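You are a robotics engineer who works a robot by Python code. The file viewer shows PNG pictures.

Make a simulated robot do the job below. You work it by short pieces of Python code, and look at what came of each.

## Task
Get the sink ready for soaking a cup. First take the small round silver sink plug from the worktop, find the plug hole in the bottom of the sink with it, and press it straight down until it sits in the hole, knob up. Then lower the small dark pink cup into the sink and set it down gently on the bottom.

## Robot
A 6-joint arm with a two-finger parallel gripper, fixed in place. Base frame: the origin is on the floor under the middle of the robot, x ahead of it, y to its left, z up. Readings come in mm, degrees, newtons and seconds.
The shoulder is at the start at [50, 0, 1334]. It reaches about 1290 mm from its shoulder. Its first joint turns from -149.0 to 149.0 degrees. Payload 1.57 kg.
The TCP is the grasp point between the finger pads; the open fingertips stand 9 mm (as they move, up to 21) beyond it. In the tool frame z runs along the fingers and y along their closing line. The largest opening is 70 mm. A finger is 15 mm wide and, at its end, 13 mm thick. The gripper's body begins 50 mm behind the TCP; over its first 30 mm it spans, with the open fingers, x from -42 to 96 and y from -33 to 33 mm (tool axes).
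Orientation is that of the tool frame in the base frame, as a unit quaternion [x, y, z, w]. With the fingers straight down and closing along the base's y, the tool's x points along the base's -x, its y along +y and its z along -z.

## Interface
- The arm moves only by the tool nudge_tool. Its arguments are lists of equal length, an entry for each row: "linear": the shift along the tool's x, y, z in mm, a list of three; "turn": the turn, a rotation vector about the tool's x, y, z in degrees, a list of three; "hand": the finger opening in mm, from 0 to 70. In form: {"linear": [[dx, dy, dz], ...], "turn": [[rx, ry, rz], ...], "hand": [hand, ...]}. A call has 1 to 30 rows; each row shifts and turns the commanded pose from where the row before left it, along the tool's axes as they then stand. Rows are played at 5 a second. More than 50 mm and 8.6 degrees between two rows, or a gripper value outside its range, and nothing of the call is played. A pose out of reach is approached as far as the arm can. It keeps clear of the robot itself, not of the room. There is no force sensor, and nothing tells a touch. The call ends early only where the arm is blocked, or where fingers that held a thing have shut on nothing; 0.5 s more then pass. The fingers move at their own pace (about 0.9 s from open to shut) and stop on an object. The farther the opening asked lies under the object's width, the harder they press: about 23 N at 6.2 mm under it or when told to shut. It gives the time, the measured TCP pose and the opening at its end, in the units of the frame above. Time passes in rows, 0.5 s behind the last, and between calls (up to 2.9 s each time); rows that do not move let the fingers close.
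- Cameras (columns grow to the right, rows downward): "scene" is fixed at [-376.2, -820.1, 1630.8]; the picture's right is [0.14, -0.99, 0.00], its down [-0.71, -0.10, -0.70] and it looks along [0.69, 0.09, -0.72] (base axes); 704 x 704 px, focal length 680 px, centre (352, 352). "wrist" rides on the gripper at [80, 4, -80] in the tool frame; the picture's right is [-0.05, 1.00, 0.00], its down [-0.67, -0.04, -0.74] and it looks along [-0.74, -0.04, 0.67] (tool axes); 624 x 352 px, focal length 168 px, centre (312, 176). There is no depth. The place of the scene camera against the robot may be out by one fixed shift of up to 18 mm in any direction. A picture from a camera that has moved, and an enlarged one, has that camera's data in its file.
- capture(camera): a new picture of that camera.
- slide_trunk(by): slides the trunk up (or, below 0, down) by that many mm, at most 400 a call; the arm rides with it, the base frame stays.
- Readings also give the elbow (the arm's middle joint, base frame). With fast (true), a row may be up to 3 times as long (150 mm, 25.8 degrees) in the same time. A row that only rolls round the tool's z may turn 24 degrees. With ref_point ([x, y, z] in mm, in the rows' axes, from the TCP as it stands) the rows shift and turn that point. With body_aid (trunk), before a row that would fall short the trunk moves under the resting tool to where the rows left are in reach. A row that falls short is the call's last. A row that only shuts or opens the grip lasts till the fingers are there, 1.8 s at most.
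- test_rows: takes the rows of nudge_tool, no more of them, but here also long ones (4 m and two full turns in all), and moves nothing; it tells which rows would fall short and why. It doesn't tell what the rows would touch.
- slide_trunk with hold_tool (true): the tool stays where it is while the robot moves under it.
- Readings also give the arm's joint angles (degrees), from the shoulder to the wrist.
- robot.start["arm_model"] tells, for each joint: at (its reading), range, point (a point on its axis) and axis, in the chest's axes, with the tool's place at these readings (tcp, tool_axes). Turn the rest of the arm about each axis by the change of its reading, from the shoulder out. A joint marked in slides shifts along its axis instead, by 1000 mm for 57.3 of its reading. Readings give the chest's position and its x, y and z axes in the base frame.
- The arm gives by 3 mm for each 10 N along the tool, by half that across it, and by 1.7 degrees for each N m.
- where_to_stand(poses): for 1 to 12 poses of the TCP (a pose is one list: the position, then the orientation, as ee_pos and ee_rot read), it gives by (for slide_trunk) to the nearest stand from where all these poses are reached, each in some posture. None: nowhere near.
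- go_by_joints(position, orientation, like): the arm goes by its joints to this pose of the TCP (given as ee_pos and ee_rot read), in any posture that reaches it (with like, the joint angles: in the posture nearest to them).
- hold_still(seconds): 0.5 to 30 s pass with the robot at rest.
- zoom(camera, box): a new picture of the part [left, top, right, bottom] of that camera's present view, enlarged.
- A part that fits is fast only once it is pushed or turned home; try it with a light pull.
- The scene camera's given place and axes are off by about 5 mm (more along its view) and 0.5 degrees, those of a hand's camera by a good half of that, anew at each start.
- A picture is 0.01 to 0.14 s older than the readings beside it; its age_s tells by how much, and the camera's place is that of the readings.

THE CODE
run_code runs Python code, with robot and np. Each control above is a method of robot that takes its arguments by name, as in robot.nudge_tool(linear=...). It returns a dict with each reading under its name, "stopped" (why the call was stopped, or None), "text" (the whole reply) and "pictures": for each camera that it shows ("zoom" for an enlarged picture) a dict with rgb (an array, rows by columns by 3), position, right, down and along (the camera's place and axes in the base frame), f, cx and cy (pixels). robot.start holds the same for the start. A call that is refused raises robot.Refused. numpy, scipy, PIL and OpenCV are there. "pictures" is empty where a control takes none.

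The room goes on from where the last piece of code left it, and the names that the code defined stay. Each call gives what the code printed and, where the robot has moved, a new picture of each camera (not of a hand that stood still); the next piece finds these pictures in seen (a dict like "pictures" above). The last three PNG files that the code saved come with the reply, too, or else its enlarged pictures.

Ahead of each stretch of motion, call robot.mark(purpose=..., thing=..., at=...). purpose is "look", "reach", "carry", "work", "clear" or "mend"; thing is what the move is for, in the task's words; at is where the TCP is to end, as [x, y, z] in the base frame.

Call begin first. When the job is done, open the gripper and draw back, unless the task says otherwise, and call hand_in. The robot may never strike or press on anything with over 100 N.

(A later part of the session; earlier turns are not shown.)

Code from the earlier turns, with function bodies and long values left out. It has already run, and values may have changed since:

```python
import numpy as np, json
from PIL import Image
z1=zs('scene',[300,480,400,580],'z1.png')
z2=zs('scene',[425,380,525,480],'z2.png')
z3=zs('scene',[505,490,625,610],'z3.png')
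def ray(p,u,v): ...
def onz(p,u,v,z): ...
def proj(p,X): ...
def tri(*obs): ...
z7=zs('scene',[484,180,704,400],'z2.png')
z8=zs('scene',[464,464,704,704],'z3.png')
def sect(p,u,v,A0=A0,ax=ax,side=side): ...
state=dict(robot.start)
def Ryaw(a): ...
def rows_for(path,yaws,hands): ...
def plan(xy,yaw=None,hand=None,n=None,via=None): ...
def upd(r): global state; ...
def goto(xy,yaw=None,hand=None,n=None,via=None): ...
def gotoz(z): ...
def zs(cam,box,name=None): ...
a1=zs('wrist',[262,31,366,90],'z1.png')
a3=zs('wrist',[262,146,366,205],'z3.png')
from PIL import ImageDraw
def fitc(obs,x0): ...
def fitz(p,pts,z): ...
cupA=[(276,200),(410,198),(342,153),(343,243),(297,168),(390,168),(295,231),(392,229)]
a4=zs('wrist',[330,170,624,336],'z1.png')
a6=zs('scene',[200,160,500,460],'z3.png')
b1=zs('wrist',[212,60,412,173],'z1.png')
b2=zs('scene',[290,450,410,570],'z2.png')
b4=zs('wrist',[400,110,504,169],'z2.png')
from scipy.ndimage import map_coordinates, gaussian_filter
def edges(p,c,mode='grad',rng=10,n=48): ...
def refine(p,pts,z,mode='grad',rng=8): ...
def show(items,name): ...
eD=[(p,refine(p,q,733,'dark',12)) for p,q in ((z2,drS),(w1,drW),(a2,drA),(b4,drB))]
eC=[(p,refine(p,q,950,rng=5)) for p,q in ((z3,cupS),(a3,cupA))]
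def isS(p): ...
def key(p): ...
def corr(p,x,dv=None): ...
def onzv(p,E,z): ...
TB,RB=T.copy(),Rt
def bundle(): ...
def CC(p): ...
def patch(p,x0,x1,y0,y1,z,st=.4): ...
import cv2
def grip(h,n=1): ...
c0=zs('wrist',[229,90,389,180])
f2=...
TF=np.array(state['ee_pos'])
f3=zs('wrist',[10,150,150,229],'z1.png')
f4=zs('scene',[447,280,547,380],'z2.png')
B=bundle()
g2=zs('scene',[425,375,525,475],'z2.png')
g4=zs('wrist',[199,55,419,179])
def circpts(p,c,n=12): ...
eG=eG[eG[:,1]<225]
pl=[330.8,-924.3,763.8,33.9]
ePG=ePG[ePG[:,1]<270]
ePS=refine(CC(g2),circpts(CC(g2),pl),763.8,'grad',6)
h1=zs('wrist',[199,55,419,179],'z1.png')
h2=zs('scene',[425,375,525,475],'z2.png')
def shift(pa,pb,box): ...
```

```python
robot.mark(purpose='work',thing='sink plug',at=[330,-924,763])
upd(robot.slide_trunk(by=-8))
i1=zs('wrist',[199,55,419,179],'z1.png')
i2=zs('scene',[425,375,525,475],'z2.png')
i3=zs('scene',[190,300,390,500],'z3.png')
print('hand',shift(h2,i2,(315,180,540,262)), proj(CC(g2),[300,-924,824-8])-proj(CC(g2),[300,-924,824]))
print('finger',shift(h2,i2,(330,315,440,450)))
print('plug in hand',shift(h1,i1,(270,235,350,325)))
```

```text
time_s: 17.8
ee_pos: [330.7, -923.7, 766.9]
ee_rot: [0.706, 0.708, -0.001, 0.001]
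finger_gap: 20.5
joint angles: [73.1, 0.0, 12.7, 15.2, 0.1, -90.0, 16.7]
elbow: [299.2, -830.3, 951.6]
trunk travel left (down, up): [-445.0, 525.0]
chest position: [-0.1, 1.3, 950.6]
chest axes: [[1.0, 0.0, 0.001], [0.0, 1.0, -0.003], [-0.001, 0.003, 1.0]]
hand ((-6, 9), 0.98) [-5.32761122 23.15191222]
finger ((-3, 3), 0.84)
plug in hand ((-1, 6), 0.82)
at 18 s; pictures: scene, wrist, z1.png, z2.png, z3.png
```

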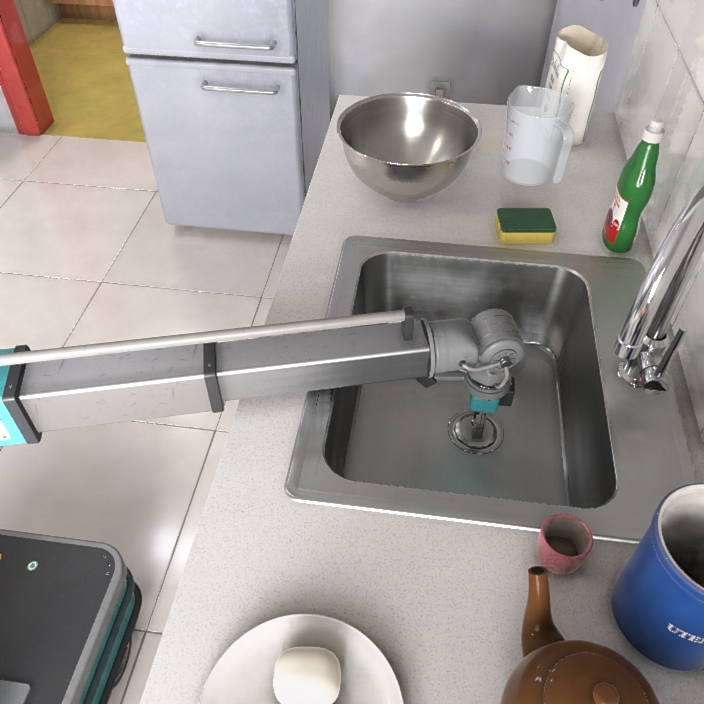

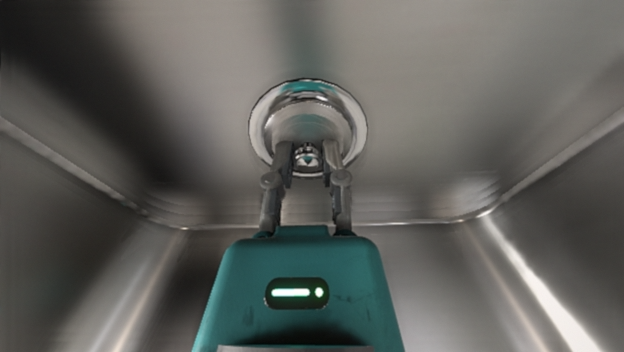

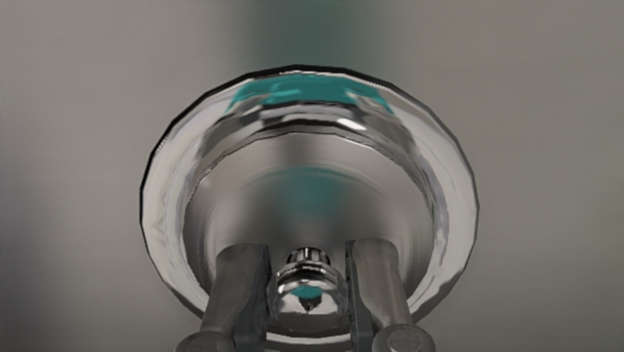

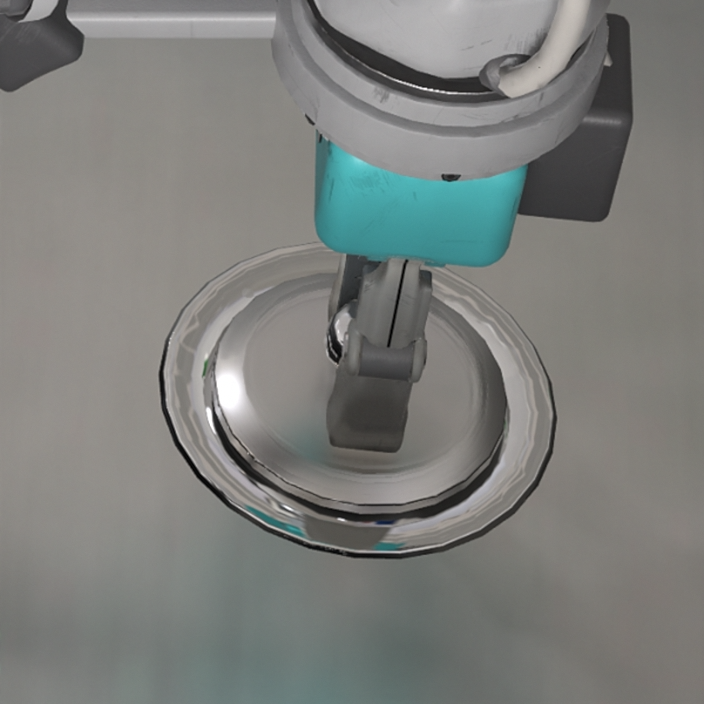

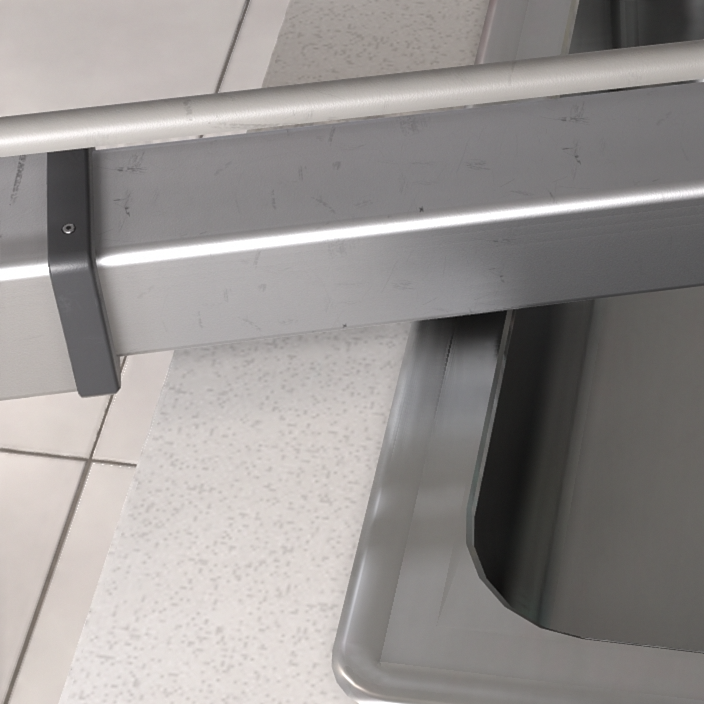

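```python
def plugfit(pw,ps,g=[330.7,-923.6,742,34],name=None):
    ew=refine(CC(pw),circpts(CC(pw),g),g[2],'grad',6);ew=ew[ew[:,1]<275]
    es=refine(CC(ps),circpts(CC(ps),g),g[2],'grad',6)
    ed=refine(CC(pw),circpts(CC(pw),B['drain']),737.7,'dark',8)
    print('plug',fitc([(CC(pw),ew),(CC(ps),es)],g),'ring',fitc([(CC(pw),ed),(CC(z2),eD[0][1])],B['drain']))
    if name: show([(pw,np.r_[ew,ed]),(ps,es)],name)
plugfit(i1,i2,name='z1.png')
# drain inner features
capS=[(270,345),(447,368),(347,285),(368,427),(292,302),(420,310),(298,400),(425,409)]
capF=[(259,172),(370,172),(314,106),(315,235),(275,125),(354,125),(276,217),(354,217)]
capB=[(247,208),(376,160),(340,138),(285,230)]
print('cap',fitc([(CC(p),refine(CC(p),q,738,'grad',5)) for p,q in ((z2,capS),(f2,capF),(b4,capB))],[331,-924,738,20]))
blS=[(224,345),(491,378),(340,256),(372,468)];blF=[(232,168),(397,168),(313,68),(316,263)];blB=[(213,215),(405,143),(355,112),(265,247)]
print('black',fitc([(CC(p),refine(CC(p),q,737,'grad',5)) for p,q in ((z2,blS),(f2,blF),(b4,blB))],[331,-924,738,30]))
best=[]
for z in np.arange(890,915,1.):
    A_=patch(CC(z1),-25,-10,-800,-725,z).astype('f4');B_=patch(CC(b1),-25.8,-9.2,-801.2,-723.8,z).astype('f4')
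    m=cv2.matchTemplate(B_,A_,cv2.TM_CCOEFF_NORMED)
    A_=patch(CC(a1),-45,-10,-790,-725,z).astype('f4');B_=patch(CC(c0),-46.2,-8.8,-790.4,-724.6,z).astype('f4')
    m2=cv2.matchTemplate(B_,A_,cv2.TM_CCOEFF_NORMED)
    print(z,round(float(m.max()),2),[int(i) for i in np.unravel_index(m.argmax(),m.shape)],round(float(m2.max()),2),[int(i) for i in np.unravel_index(m2.argmax(),m2.shape)])
```

```text
[ 330.4 -922.9   33.7] 41 48
[ 330.4 -923.8   33.6] 44 48
[ 330.6 -923.1   45.7] 37 42
plug (array([ 330.5, -923.6,  741.7,   33.8]), 0.4) ring (array([ 330.8, -923.3,  738. ,   45.5]), 0.41)
[ 332.4 -923.8   20.2] 47 48
[ 331.3 -923.6   20.4] 48 48
[ 332.6 -926.    20.5] 46 48
cap (array([ 330.9, -923.7,  740.1,   20.3]), 0.49)
[ 331.4 -923.8   30.7] 48 48
[ 331.9 -923.9   31.3] 44 48
[ 331.6 -925.5   31.1] 48 48
black (array([ 331.2, -924.1,  737.7,   30.9]), 0.6)
890.0 0.12 [6, 3] 0.09 [0, 3]
891.0 0.11 [0, 1] 0.08 [0, 4]
892.0 0.14 [0, 3] 0.08 [0, 4]
893.0 0.17 [0, 4] 0.08 [1, 5]
894.0 0.11 [0, 4] 0.08 [0, 5]
895.0 0.03 [5, 4] 0.08 [0, 6]
896.0 -0.03 [6, 4] 0.08 [0, 6]
897.0 -0.03 [6, 0] 0.08 [0, 6]
898.0 -0.04 [6, 1] 0.07 [0, 6]
899.0 -0.05 [6, 2] 0.06 [0, 6]
900.0 -0.07 [6, 4] 0.05 [0, 6]
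901.0 -0.08 [6, 4] 0.04 [0, 6]
902.0 -0.1 [3, 4] 0.05 [2, 0]
903.0 -0.11 [4, 4] 0.06 [2, 0]
904.0 -0.12 [0, 4] 0.08 [0, 0]
905.0 -0.05 [0, 0] 0.11 [0, 0]
906.0 0.04 [1, 0] 0.14 [0, 0]
907.0 0.11 [2, 2] 0.14 [0, 1]
908.0 0.23 [4, 3] 0.14 [2, 2]
909.0 0.24 [5, 4] 0.13 [2, 3]
910.0 0.07 [6, 4] 0.12 [2, 3]
911.0 -0.02 [0, 0] 0.09 [2, 4]
912.0 0.02 [2, 0] 0.07 [2, 4]
913.0 0.06 [4, 0] 0.07 [2, 5]
914.0 0.05 [6, 1] 0.06 [0, 4]
at 18 s; pictures: z1.png
```

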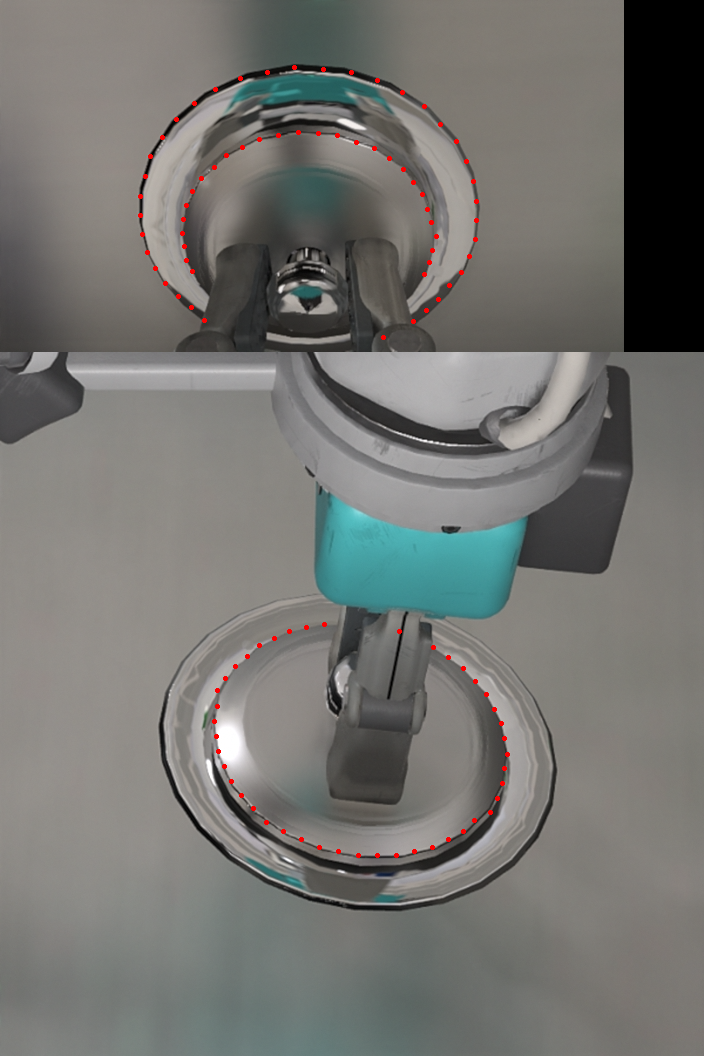

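```python
def match(pa,pb,box,z,m=8):
    x0,x1,y0,y1=box
    A_=patch(CC(pa),x0,x1,y0,y1,z).astype('f4');B_=patch(CC(pb),x0-m,x1+m,y0-m,y1+m,z).astype('f4')
    A_=np.clip(A_,-12,6);B_=np.clip(B_,-12,6)
    r=cv2.matchTemplate(B_,A_,cv2.TM_CCOEFF_NORMED);i=np.unravel_index(r.argmax(),r.shape)
    d=np.array([i[1],i[0]])*.4-m;c=np.array([(x0+x1)/2,(y0+y1)/2,z])
    return round(float(r.max()),2),d.round(1),tri((CC(pa),*proj(CC(pa),c)),(CC(pb),*proj(CC(pb),c+[*d,0])))
for z in (896,902,908):
    print(z,match(z1,b1,(-35,-12,-790,-725),z),match(z1,a1,(-35,-12,-790,-725),z),match(a1,b1,(-45,-12,-790,-725),z),match(z1,c0,(-30,-10,-790,-735),z),sep='\n   ')
def rect(p,x0,x1,y0,y1,z,st=.25):
    X,Y=np.meshgrid(np.arange(x0,x1,st),np.arange(y0,y1,st));P=proj(p,np.c_[X.ravel(),Y.ravel(),np.full(X.size,z)])
    return np.stack([map_coordinates(p['rgb'][...,k],P[:,::-1].T,order=1).reshape(X.shape) for k in range(3)],-1)
Image.fromarray(np.vstack([np.hstack([rect(CC(p),-40,80,-815,-705,902) for p in q]) for q in ((z1,a1),(b1,c0))])).save('z1.png')
```

```text
896
   (0.12, array([-6. ,  4.4]), (array([ -26.9, -754.9,  898.8]), [3.4, 3.4]))
   (0.11, array([-2.,  0.]), (array([ -24.9, -757.3,  898.5]), [0.4, 0.4]))
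   (0.6, array([-2.4, -3.6]), (array([ -26.3, -754.8,  907.9]), [0.1, 0.1]))
   (0.2, array([-8. , -4.4]), (array([ -23.9, -762.5,  903.2]), [0.7, 0.7]))
902
   (0.13, array([-0.4,  0.4]), (array([ -23.7, -757.3,  902.1]), [0.3, 0.3]))
   (0.15, array([-8. , -3.2]), (array([ -29.1, -758.1,  913.7]), [0.3, 0.3]))
   (0.78, array([-1.2, -2. ]), (array([ -27.3, -756.1,  908.3]), [0.1, 0.1]))
   (0.22, array([-5.2, -3.6]), (array([ -22.5, -762.7,  906.9]), [0.2, 0.2]))
908
   (0.26, array([-8.,  8.]), (array([ -28. , -753.2,  910.7]), [5.4, 5.4]))
   (0.24, array([-8. ,  6.8]), (array([ -28.5, -753.7,  914.1]), [4.7, 4.7]))
   (0.79, array([ 0. , -0.4]), (array([ -28.2, -757.4,  908.8]), [0.1, 0.1]))
   (0.32, array([0. , 0.8]), (array([ -20. , -762.3,  907.6]), [0.3, 0.3]))
at 18 s; pictures: z1.png
```

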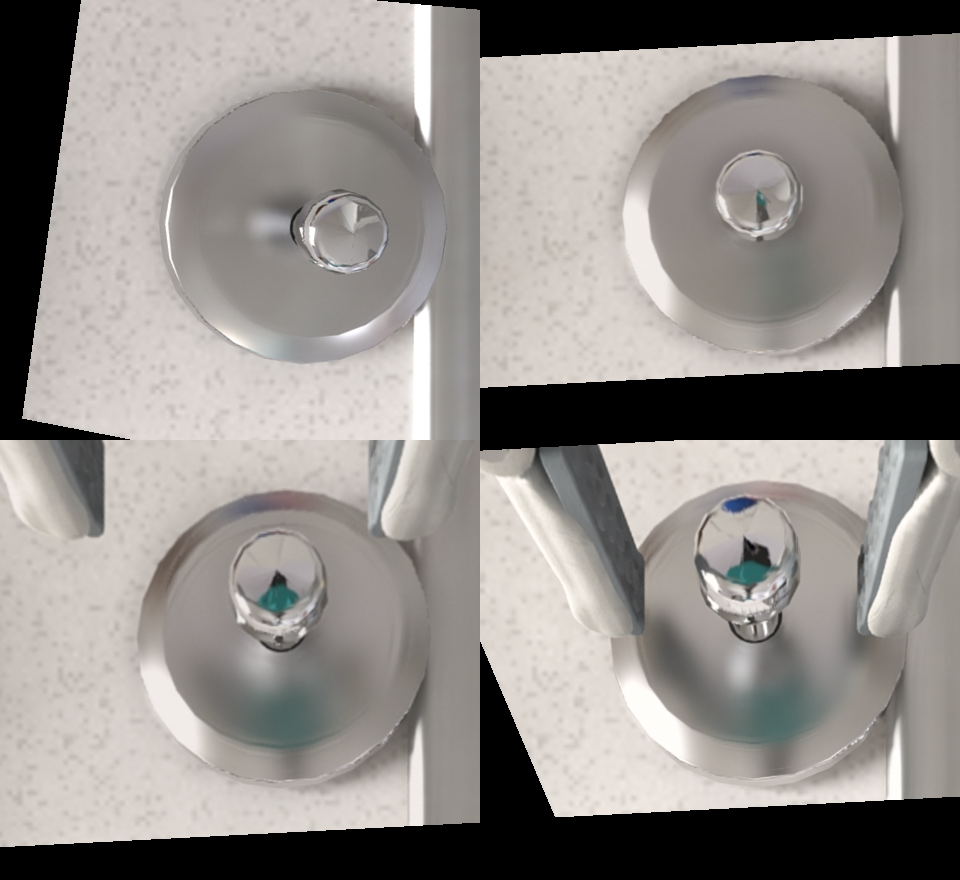

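```python
robot.mark(purpose='work',thing='sink plug',at=[330,-924,766])
upd(robot.slide_trunk(by=-4))
j1=zs('wrist',[199,55,419,179],'z1.png')
j2=zs('scene',[425,375,525,475],'z2.png')
print('hand',shift(i2,j2,(310,185,540,270)))
print('plug in hand',shift(i1,j1,(270,235,350,330)))
plugfit(j1,j2)
```

```text
time_s: 19.0
ee_pos: [330.7, -923.7, 766.8]
ee_rot: [0.706, 0.708, -0.001, 0.001]
finger_gap: 20.5
joint angles: [73.1, 0.0, 12.7, 15.3, -0.1, -90.1, 16.8]
elbow: [304.1, -834.1, 952.8]
trunk travel left (down, up): [-444.0, 526.0]
chest position: [-1.1, 3.5, 948.5]
chest axes: [[1.0, 0.0, 0.0015], [0.0, 1.0, -0.0039], [-0.0015, 0.0039, 1.0]]
stopped: the arm was blocked; the commanded pose is now the measured one
STOPPED the arm was blocked; the commanded pose is now the measured one
hand ((0, 0), 1.0)
plug in hand ((0, 0), 0.98)
[ 330.4 -922.9   33.8] 43 48
[ 330.4 -923.8   33.6] 45 48
[ 330.5 -923.1   45.7] 37 42
plug (array([ 330.5, -923.6,  741.7,   33.8]), 0.42) ring (array([ 330.7, -923.3,  738. ,   45.5]), 0.42)
at 19 s; pictures: scene, wrist, z1.png, z2.png
```

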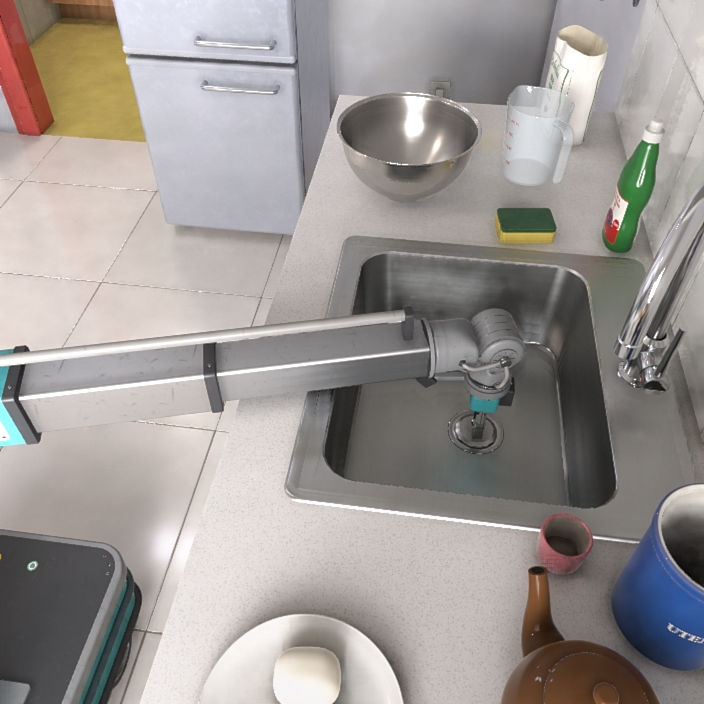

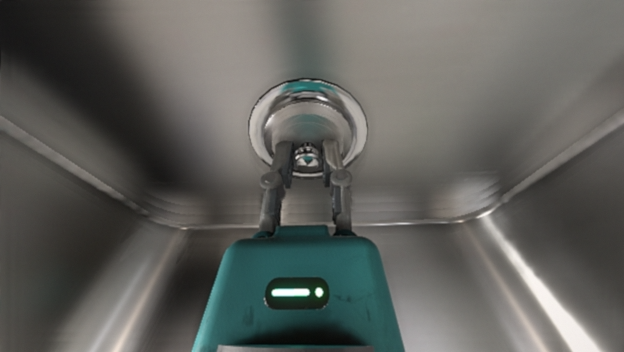

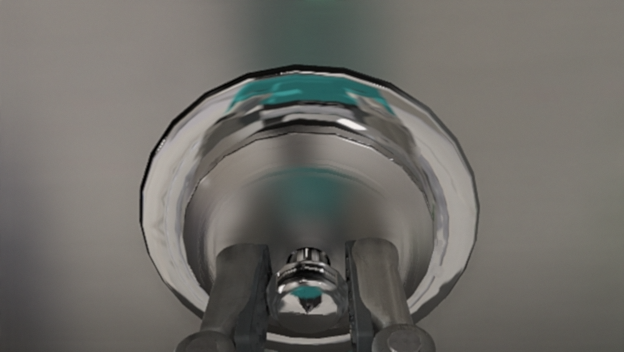

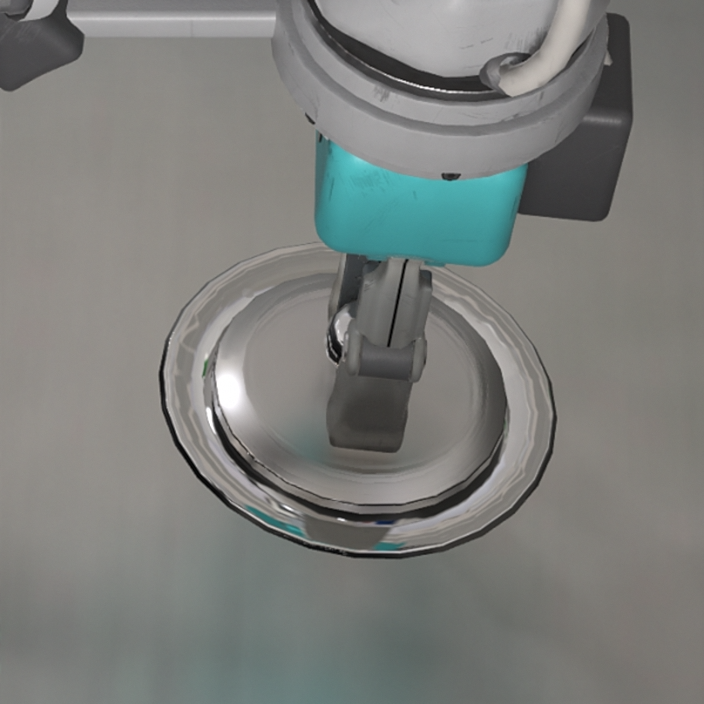

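```python
robot.mark(purpose='work',thing='sink plug',at=[330,-924,771])
upd(robot.slide_trunk(by=8.5))
k1=zs('wrist',[199,55,419,179],'z1.png')
k2=zs('scene',[425,375,525,475],'z2.png')
print('hand',shift(j2,k2,(310,185,540,270)))
print('plug in hand',shift(j1,k1,(270,235,350,330)))
plugfit(k1,k2)
```

```text
time_s: 19.6
ee_pos: [332.4, -926.5, 771.0]
ee_rot: [0.706, 0.708, -0.001, 0.0]
finger_gap: 20.5
joint angles: [73.1, 0.0, 12.7, 15.3, 0.0, -89.9, 16.8]
elbow: [302.9, -831.4, 958.6]
trunk travel left (down, up): [-453.0, 517.0]
chest position: [-0.8, 0.3, 956.9]
chest axes: [[1.0, 0.0, 0.0001], [0.0, 1.0, -0.0002], [-0.0001, 0.0002, 1.0]]
hand ((16, -14), 0.99)
plug in hand ((0, -1), 0.93)
[ 331.4 -922.8   33.5] 39 48
[ 331.7 -924.    33.1] 42 48
[ 331.4 -923.6   45.4] 35 48
plug (array([ 331.6, -923.5,  741.9,   33.4]), 0.64) ring (array([ 331.4, -923.8,  737.4,   45.4]), 0.21)
at 20 s; pictures: scene, wrist, z1.png, z2.png
```

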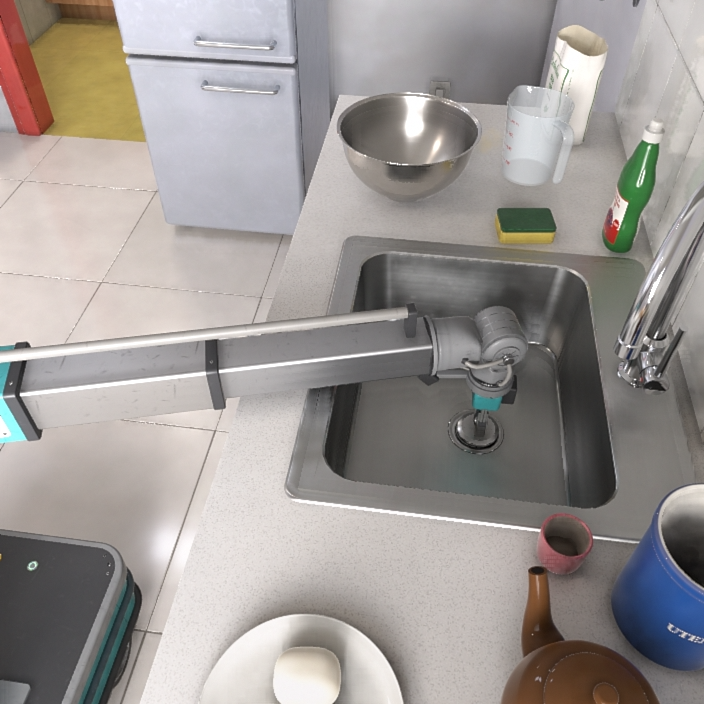

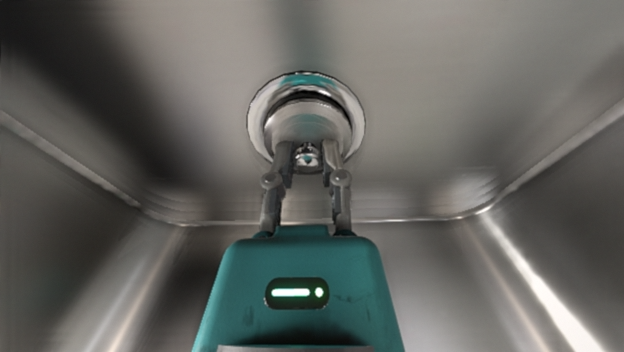

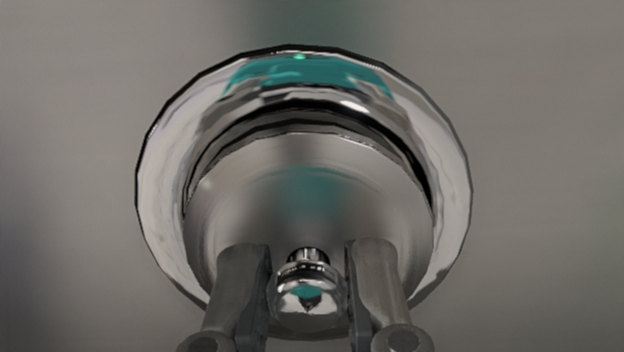

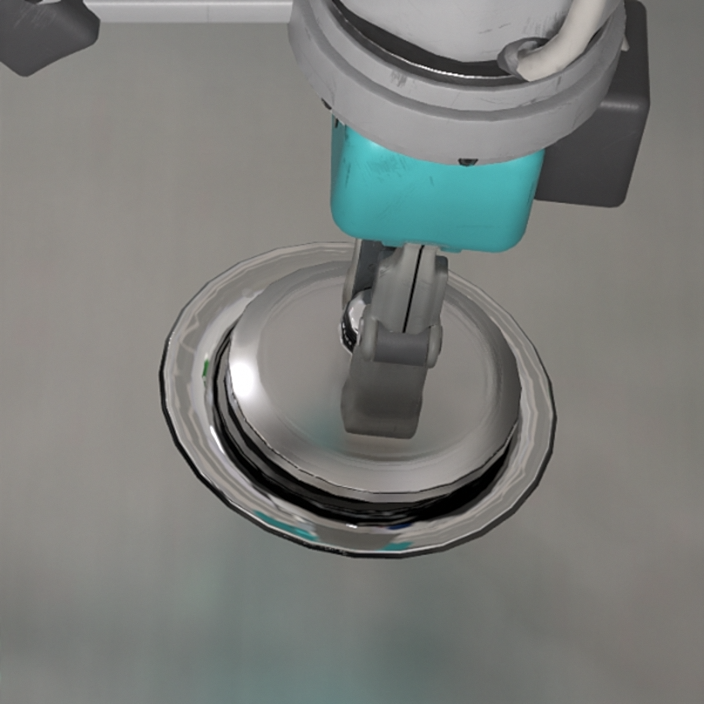

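```python
robot.mark(purpose='mend',thing='sink plug',at=[332,-926,791])
upd(robot.slide_trunk(by=20))
l1=zs('wrist',[199,55,419,179],'z1.png')
l2=zs('scene',[425,375,525,475],'z2.png')
plugfit(l1,l2,g=[331.6,-926.2,765.5,34],name='z3.png')
print('hand vs first approach',shift(g2,l2,(330,120,560,200)))
```

```text
time_s: 20.6
ee_pos: [332.3, -926.3, 791.6]
ee_rot: [0.706, 0.708, -0.001, 0.0]
finger_gap: 20.5
joint angles: [73.1, 0.0, 12.7, 15.2, 0.0, -89.9, 16.8]
elbow: [304.0, -830.2, 976.3]
trunk travel left (down, up): [-473.0, 497.0]
chest position: [2.0, -0.1, 976.9]
chest axes: [[1.0, 0.0, 0.0], [0.0, 1.0, 0.0001], [0.0, -0.0001, 1.0]]
[ 331.7 -926.3   33.8] 42 48
[ 332.1 -926.7   33.6] 45 48
[ 330.4 -923.7   45.9] 34 48
plug (array([ 331.7, -926.4,  765.9,   33.7]), 0.38) ring (array([ 330.5, -923.5,  738.4,   45.5]), 0.27)
hand vs first approach ((6, -5), 0.99)
at 21 s; pictures: scene, wrist, z1.png, z2.png, z3.png
```

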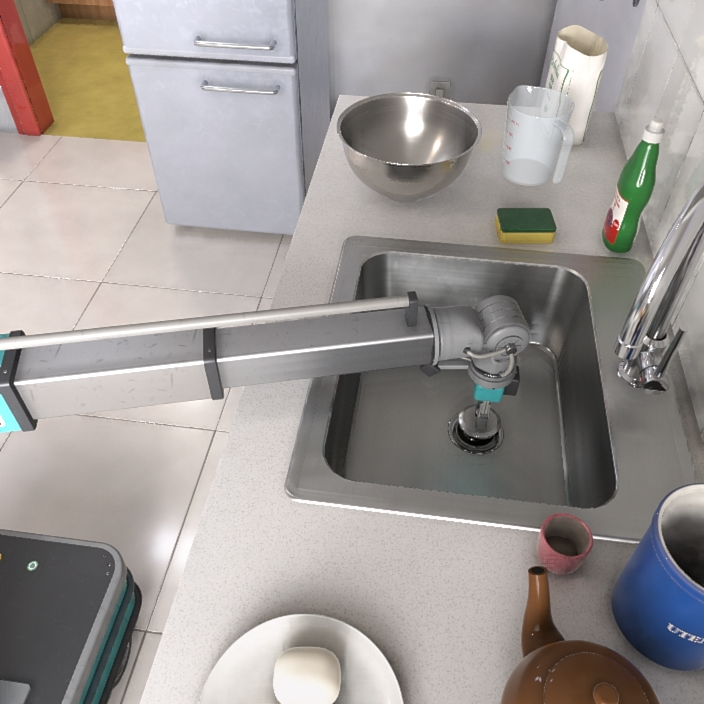

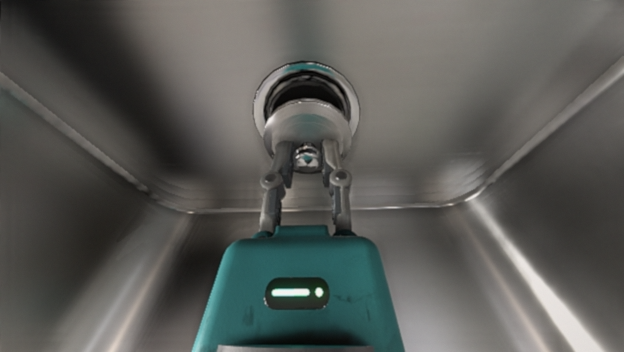

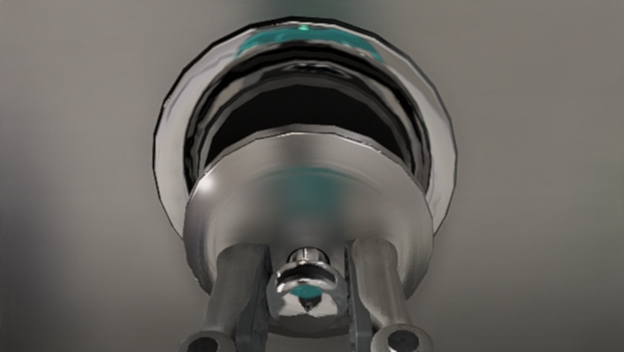

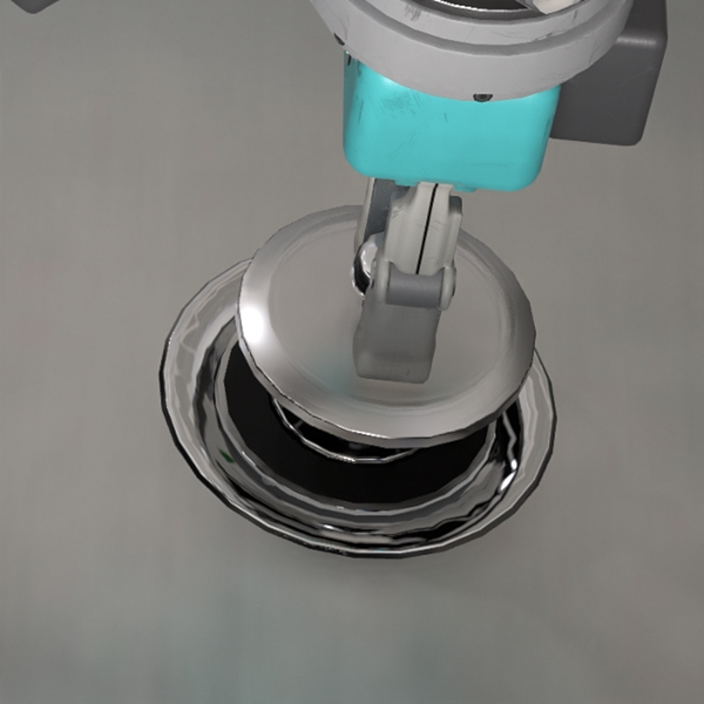

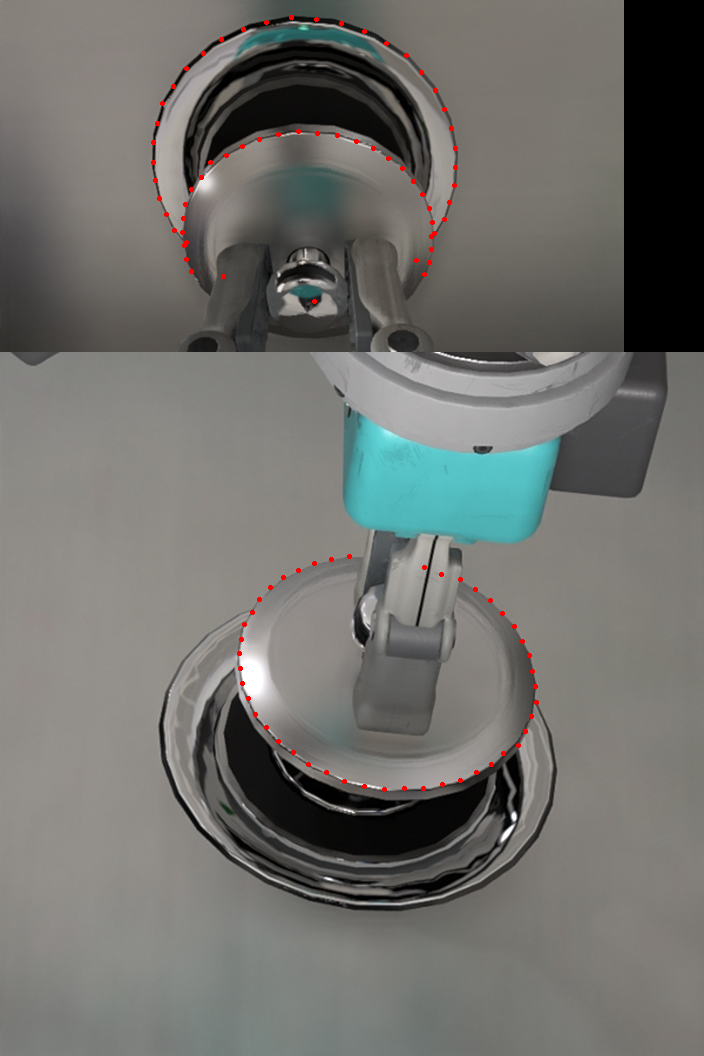

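```python
robot.mark(purpose='work',thing='sink plug',at=[331,-923.7,766])
upd(robot.nudge_tool(linear=[[2.7,-1.1,0]],turn=[[0,0,0]],hand=[0]))
upd(robot.slide_trunk(by=-22))
m1=zs('wrist',[199,55,419,179]);m2=zs('scene',[425,375,525,475],'z1.png')
plugfit(m1,m2,g=[330.7,-923.7,743.7,34])
upd(robot.slide_trunk(by=-7))
n1=zs('wrist',[199,55,419,179],'z2.png');n2=zs('scene',[425,375,525,475],'z3.png')
plugfit(n1,n2)
print('hand',shift(m2,n2,(310,185,540,270)),'vs first press',shift(j2,n2,(310,185,540,270)))
print('plug in hand',shift(m1,n1,(270,235,350,330)))
```

```text
time_s: 21.0
ee_pos: [331.0, -923.3, 791.6]
ee_rot: [0.706, 0.708, -0.001, 0.0]
finger_gap: 20.5
joint angles: [73.1, 0.0, 12.6, 15.1, 0.0, -89.9, 16.7]
elbow: [300.4, -828.2, 978.7]
joints allow a turn about the tool's z of: [150.0, -180.0]
trunk travel left (down, up): [-473.0, 497.0]
chest position: [2.0, 0.0, 976.8]
chest axes: [[1.0, 0.0, 0.0], [0.0, 1.0, 0.0], [0.0, 0.0, 1.0]]
time_s: 21.9
ee_pos: [330.5, -923.9, 770.6]
ee_rot: [0.706, 0.708, -0.001, 0.0]
finger_gap: 20.5
joint angles: [73.1, 0.0, 12.6, 15.2, 0.0, -89.9, 16.7]
elbow: [302.1, -828.0, 955.9]
trunk travel left (down, up): [-451.0, 519.0]
chest position: [-0.4, 0.3, 955.4]
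chest axes: [[1.0, 0.0, 0.0], [0.0, 1.0, 0.0], [0.0, 0.0, 1.0]]
[ 330.7 -922.2   33.7] 44 48
[ 330.5 -923.9   33.6] 46 48
[ 330.9 -921.7   45.2] 38 45
plug (array([ 330.8, -923.6,  743.1,   34. ]), 0.61) ring (array([ 331.1, -923.1,  737.2,   45.5]), 0.66)
time_s: 23.0
ee_pos: [332.0, -923.8, 766.4]
ee_rot: [0.706, 0.708, -0.001, 0.001]
finger_gap: 20.5
joint angles: [73.1, 0.0, 12.7, 15.2, -0.1, -90.0, 16.8]
elbow: [302.8, -828.9, 949.3]
trunk travel left (down, up): [-445.0, 525.0]
chest position: [-0.2, 3.1, 951.0]
chest axes: [[1.0, 0.0, 0.0015], [0.0, 1.0, -0.0037], [-0.0015, 0.0037, 1.0]]
stopped: the arm was blocked; the commanded pose is now the measured one
STOPPED the arm was blocked; the commanded pose is now the measured one
[ 331.5 -921.4   33.4] 42 48
[ 330.5 -923.9   33.6] 44 48
[ 331.6 -921.3   45.2] 36 42
plug (array([ 331.6, -923.7,  740.3,   34. ]), 0.62) ring (array([ 331.8, -923.2,  736.4,   45.7]), 0.67)
hand ((-2, 5), 0.99) vs first press ((0, 0), 0.99)
plug in hand ((0, 1), 0.94)
at 23 s; pictures: scene, wrist, z1.png, z2.png, z3.png
```

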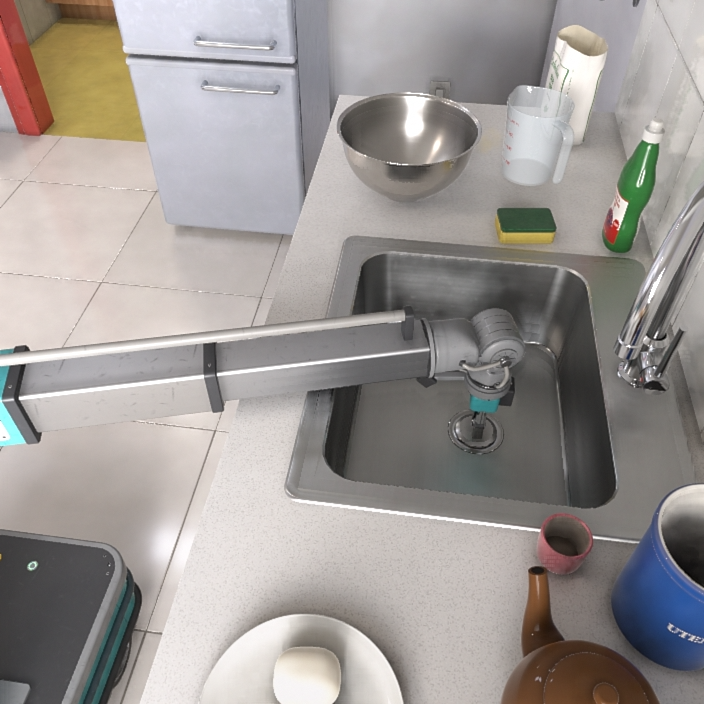

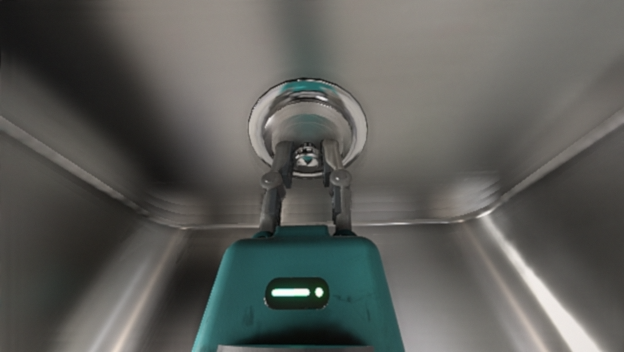

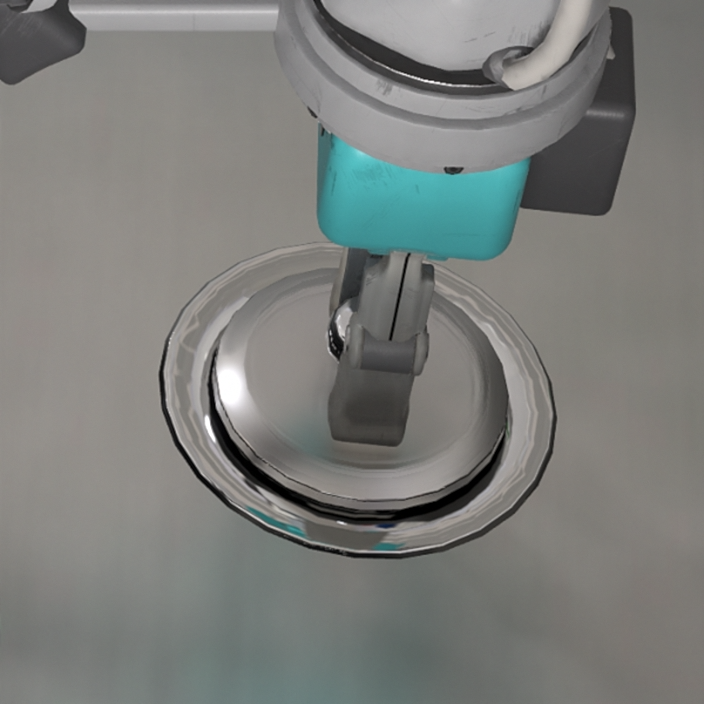

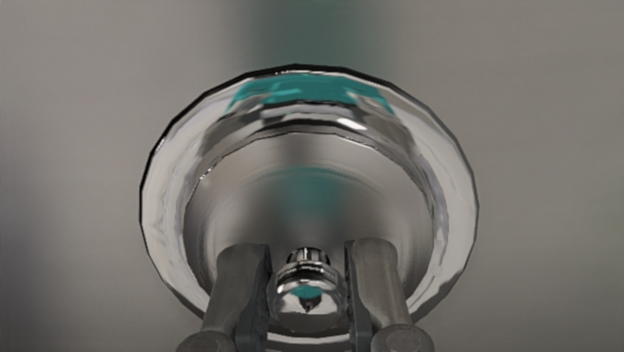

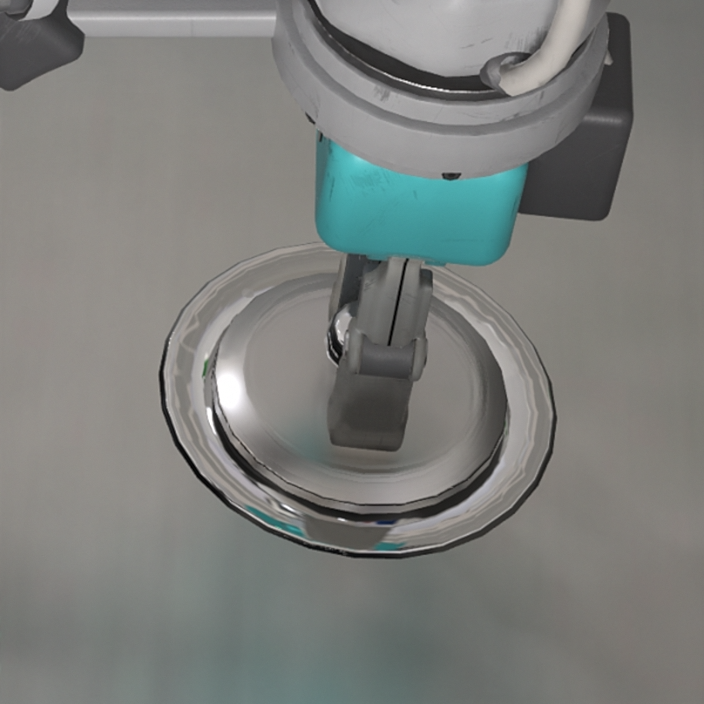

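```python
robot.mark(purpose='clear',thing='sink plug',at=[331,-924,1000])
grip(46)
o1=zs('wrist',[199,55,419,179],'z1.png');o2=zs('scene',[425,375,525,475],'z2.png')
# cup geometry while standing
cupF=[(67,183),(381,270),(120,168),(340,287),(230,190),(160,245),(320,225),(250,274)]
print('cup',fitc([(CC(z3),eC[0][1]),(CC(a3),cupA*5),(CC(f3),cupF*5)],B['cup']))
```

```text
time_s: 24.3
ee_pos: [331.9, -926.3, 764.4]
ee_rot: [0.707, 0.707, -0.001, 0.001]
finger_gap: 44.8
joint angles: [73.1, 0.0, 12.7, 15.3, -0.1, -89.9, 16.8]
elbow: [302.8, -828.9, 949.3]
joints allow a turn about the tool's z of: [150.0, -180.0]
trunk travel left (down, up): [-445.0, 525.0]
chest position: [-2.0, 0.8, 949.3]
chest axes: [[1.0, 0.0, 0.0002], [0.0, 1.0, -0.0004], [-0.0002, 0.0004, 1.0]]
cup (array([  32.6, -997.9,  953.5,   28. ]), 0.44)
at 24 s; pictures: scene, wrist, z1.png, z2.png
```

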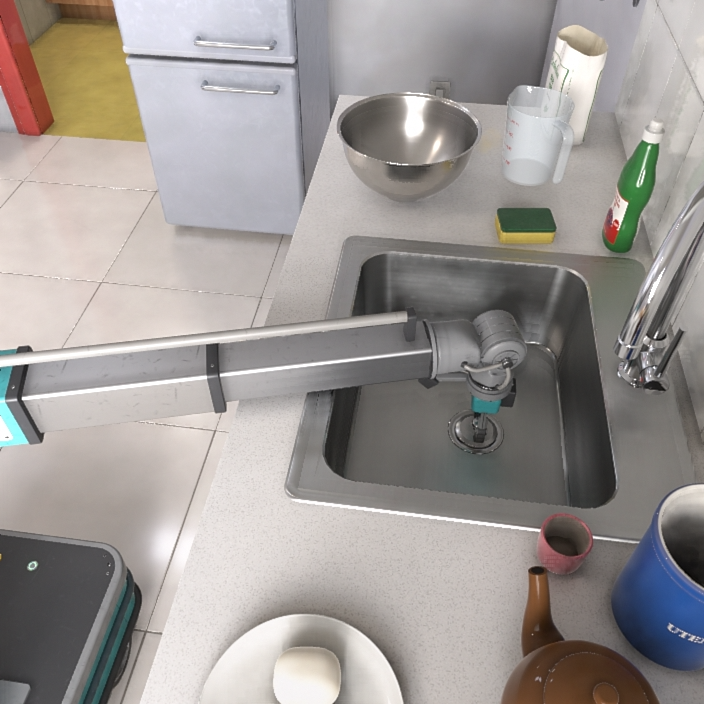

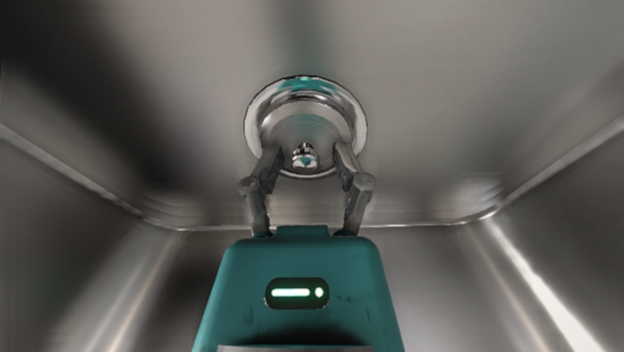

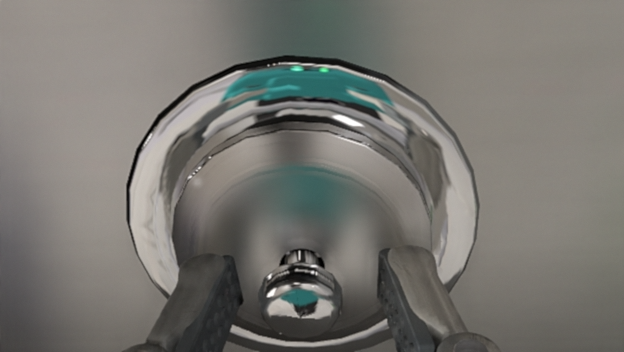

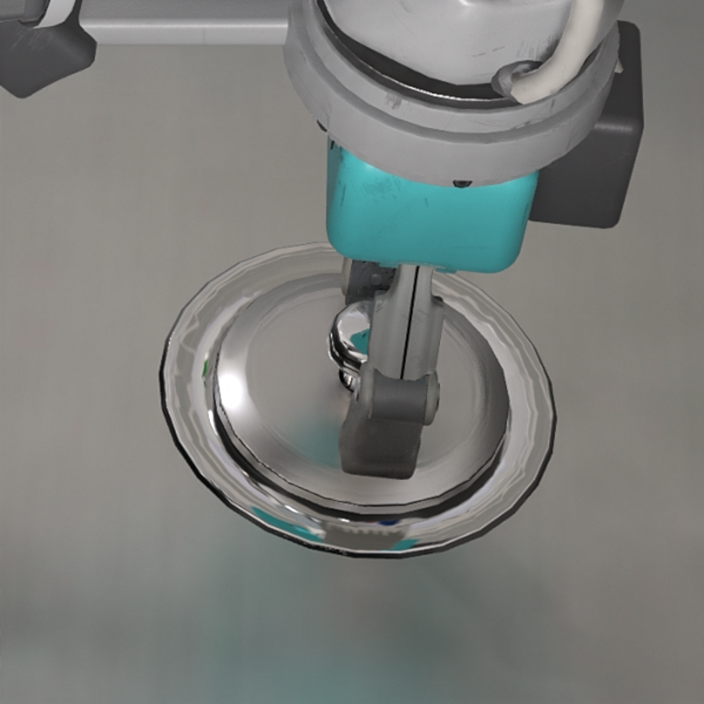

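```python
print('tap spout',tri((CC(z7),455,550),(CC(a4),127,168)))
# outlines of cup and holder
def overlay(p,cs,name):
    im=Image.fromarray(p['rgb']);d=ImageDraw.Draw(im)
    for c in cs:
        P=circpts(CC(p),c,60);d.line([tuple(q) for q in np.r_[P,P[:1]]],fill='yellow')
    im.save(name)
print('holder foot',fitz(CC(z8),[(432,385),(440,440),(480,515),(550,575),(620,603),(680,605)],912),fitz(CC(a3),[(133,255),(160,228),(200,212),(240,209),(275,213),(354,265)],912))
for z in (1050,1065,1080): print('holder top',z,fitz(CC(z8),[(565,150),(585,100),(630,68),(690,58),(575,220),(620,300),(690,365)],z))
cs=[[32.6,-997.9,953.5,28],[32.6,-997.9,930,29.5],[32.6,-997.9,918,29.5]]
overlay(z3,cs,'z1.png');overlay(f3,cs,'z2.png')
rows,_,_=plan([32.6,-997.9],hand=70,via=[60,-890]);print(len(rows['hand']),robot.test_rows(**rows)['text'])
```

```text
tap spout (array([  167.3, -1033.9,  1111.1]), [0.2, 0.2])
holder foot (array([  -19.6, -1110.9,    60. ]), 0.14) (array([  -21.1, -1108.9,    60.1]), 0.26)
holder top 1050 (array([   -7.6, -1118.6,    62.2]), 0.62)
holder top 1065 (array([  -16.9, -1110.7,    60.6]), 0.6)
holder top 1080 (array([  -26.1, -1102.8,    59. ]), 0.59)
11 every row is in reach
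at 24 s; pictures: scene, wrist, z1.png, z2.png
```

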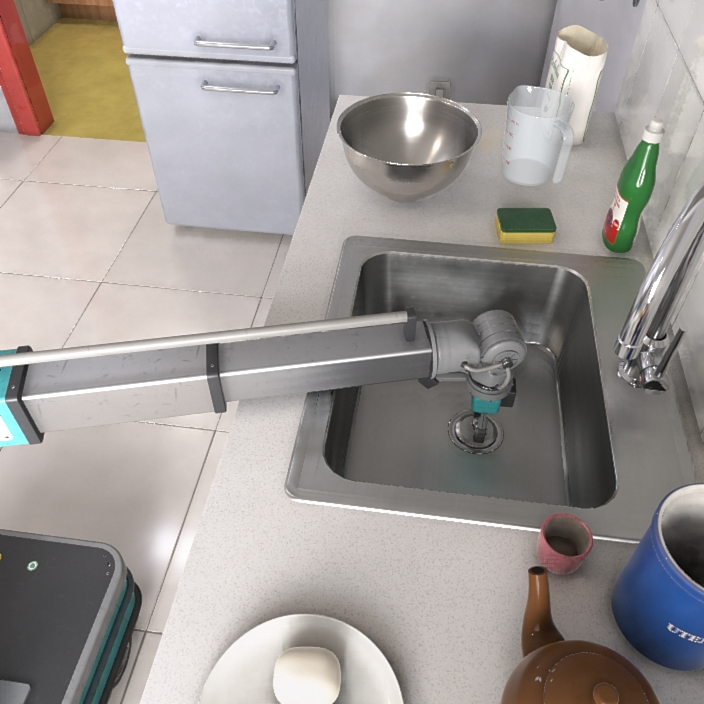

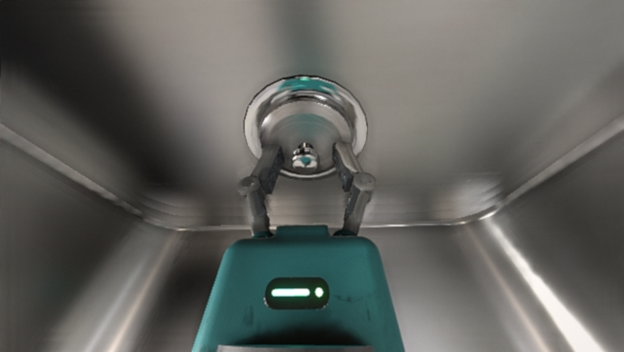

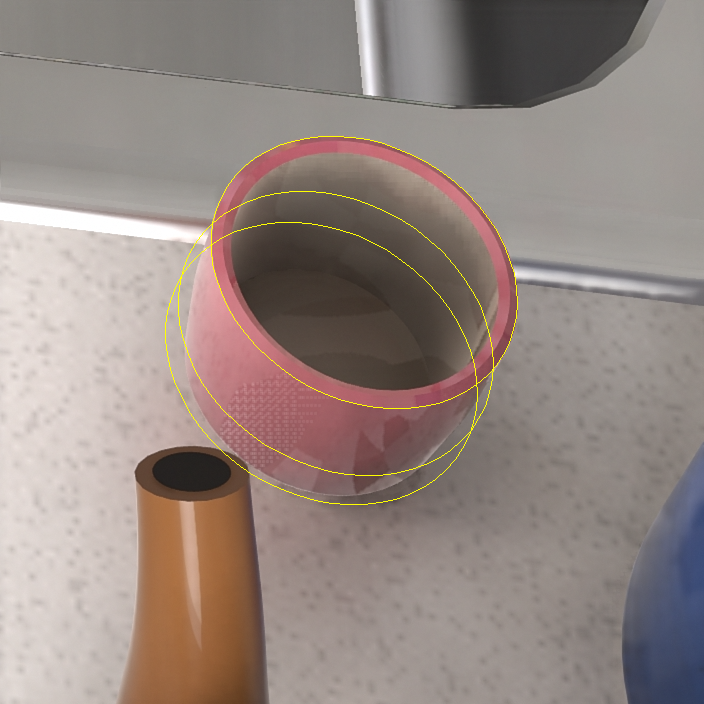

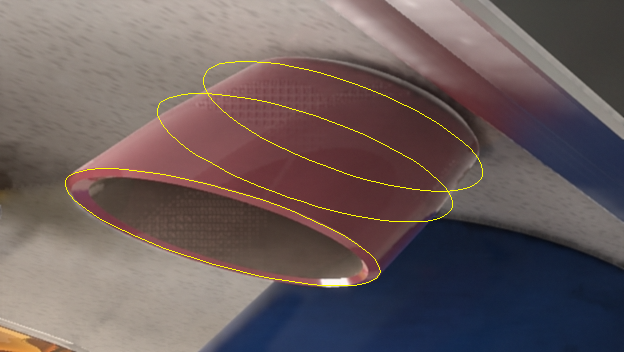

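```python
TA=np.array([23.1,-761.9,1147.3]);TG=np.array([330.1,-925.2,792.4])
def rel(p,T_):
    q=dict(CC(p));q['position']=q['position']-T_;return q
print('box bottom near',tri((rel(b2,TB),600,274),(rel(a6,TA),473,519),(rel(g2,TG),636,150),(rel(f4,TF),663,141)))
print('box top near',tri((rel(b2,TB),611,167),(rel(a6,TA),478,450),(rel(n2,np.array([330.7,-923.7,767.5])),625,85)))
print('box top far',tri((rel(b2,TB),623,20),(rel(a6,TA),484,393),(rel(n2,np.array([330.7,-923.7,767.5])),632,15)))
```

```text
box bottom near (array([-15.2, -41.9,  60.3]), [0.4, 0.2, 0.1, 0.4])
box top near (array([-13.9, -41. ,  96.5]), [3.1, 1.9, 4.9])
box top far (array([ 14.1, -41.6,  94.2]), [0.3, 0.6, 0.3])
at 24 s; pictures: none, as the robot has not moved
```

```python
robot.mark(purpose='clear',thing='sink plug',at=[332,-926,988])
gotoz(988)
p1=zs('wrist',[240,18,380,97]);p2=zs('scene',[425,375,525,475],'z1.png')
WP=robot.capture(camera='wrist')['pictures']['wrist']
if abs(state['ee_pos'][2]-988)<5:
    robot.mark(purpose='reach',thing='dark pink cup',at=[32.6,-998,941])
    goto([32.6,-997.9],hand=70,via=[60,-890],n=14)
    q1=zs('wrist',[209,85,409,198],'z2.png')
    q2=zs('scene',[484,420,704,640],'z3.png')
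```

```text
time_s: 27.4
ee_pos: [332.1, -926.3, 986.9]
ee_rot: [0.707, 0.707, -0.001, 0.001]
finger_gap: 46.8
joint angles: [73.1, 0.0, 12.7, 15.2, -0.1, -89.9, 16.8]
elbow: [304.5, -831.6, 1173.1]
trunk travel left (down, up): [-668.0, 302.0]
chest position: [0.6, -0.5, 1173.0]
chest axes: [[1.0, 0.0, 0.0], [0.0, 1.0, 0.0001], [0.0, -0.0001, 1.0]]
time_s: 30.4
ee_pos: [31.2, -998.5, 987.2]
ee_rot: [0.707, 0.707, -0.001, 0.001]
finger_gap: 70.1
joint angles: [91.0, 0.0, 13.7, 16.0, 0.0, -89.9, -1.2]
elbow: [32.3, -900.0, 1173.4]
joints allow a turn about the tool's z of: [170.0, -170.0]
trunk travel left (down, up): [-668.0, 302.0]
chest position: [0.5, -0.5, 1173.1]
chest axes: [[1.0, 0.0, 0.0001], [0.0, 1.0, 0.0001], [-0.0001, -0.0001, 1.0]]
at 30 s; pictures: scene, wrist, z1.png, z2.png, z3.png
```

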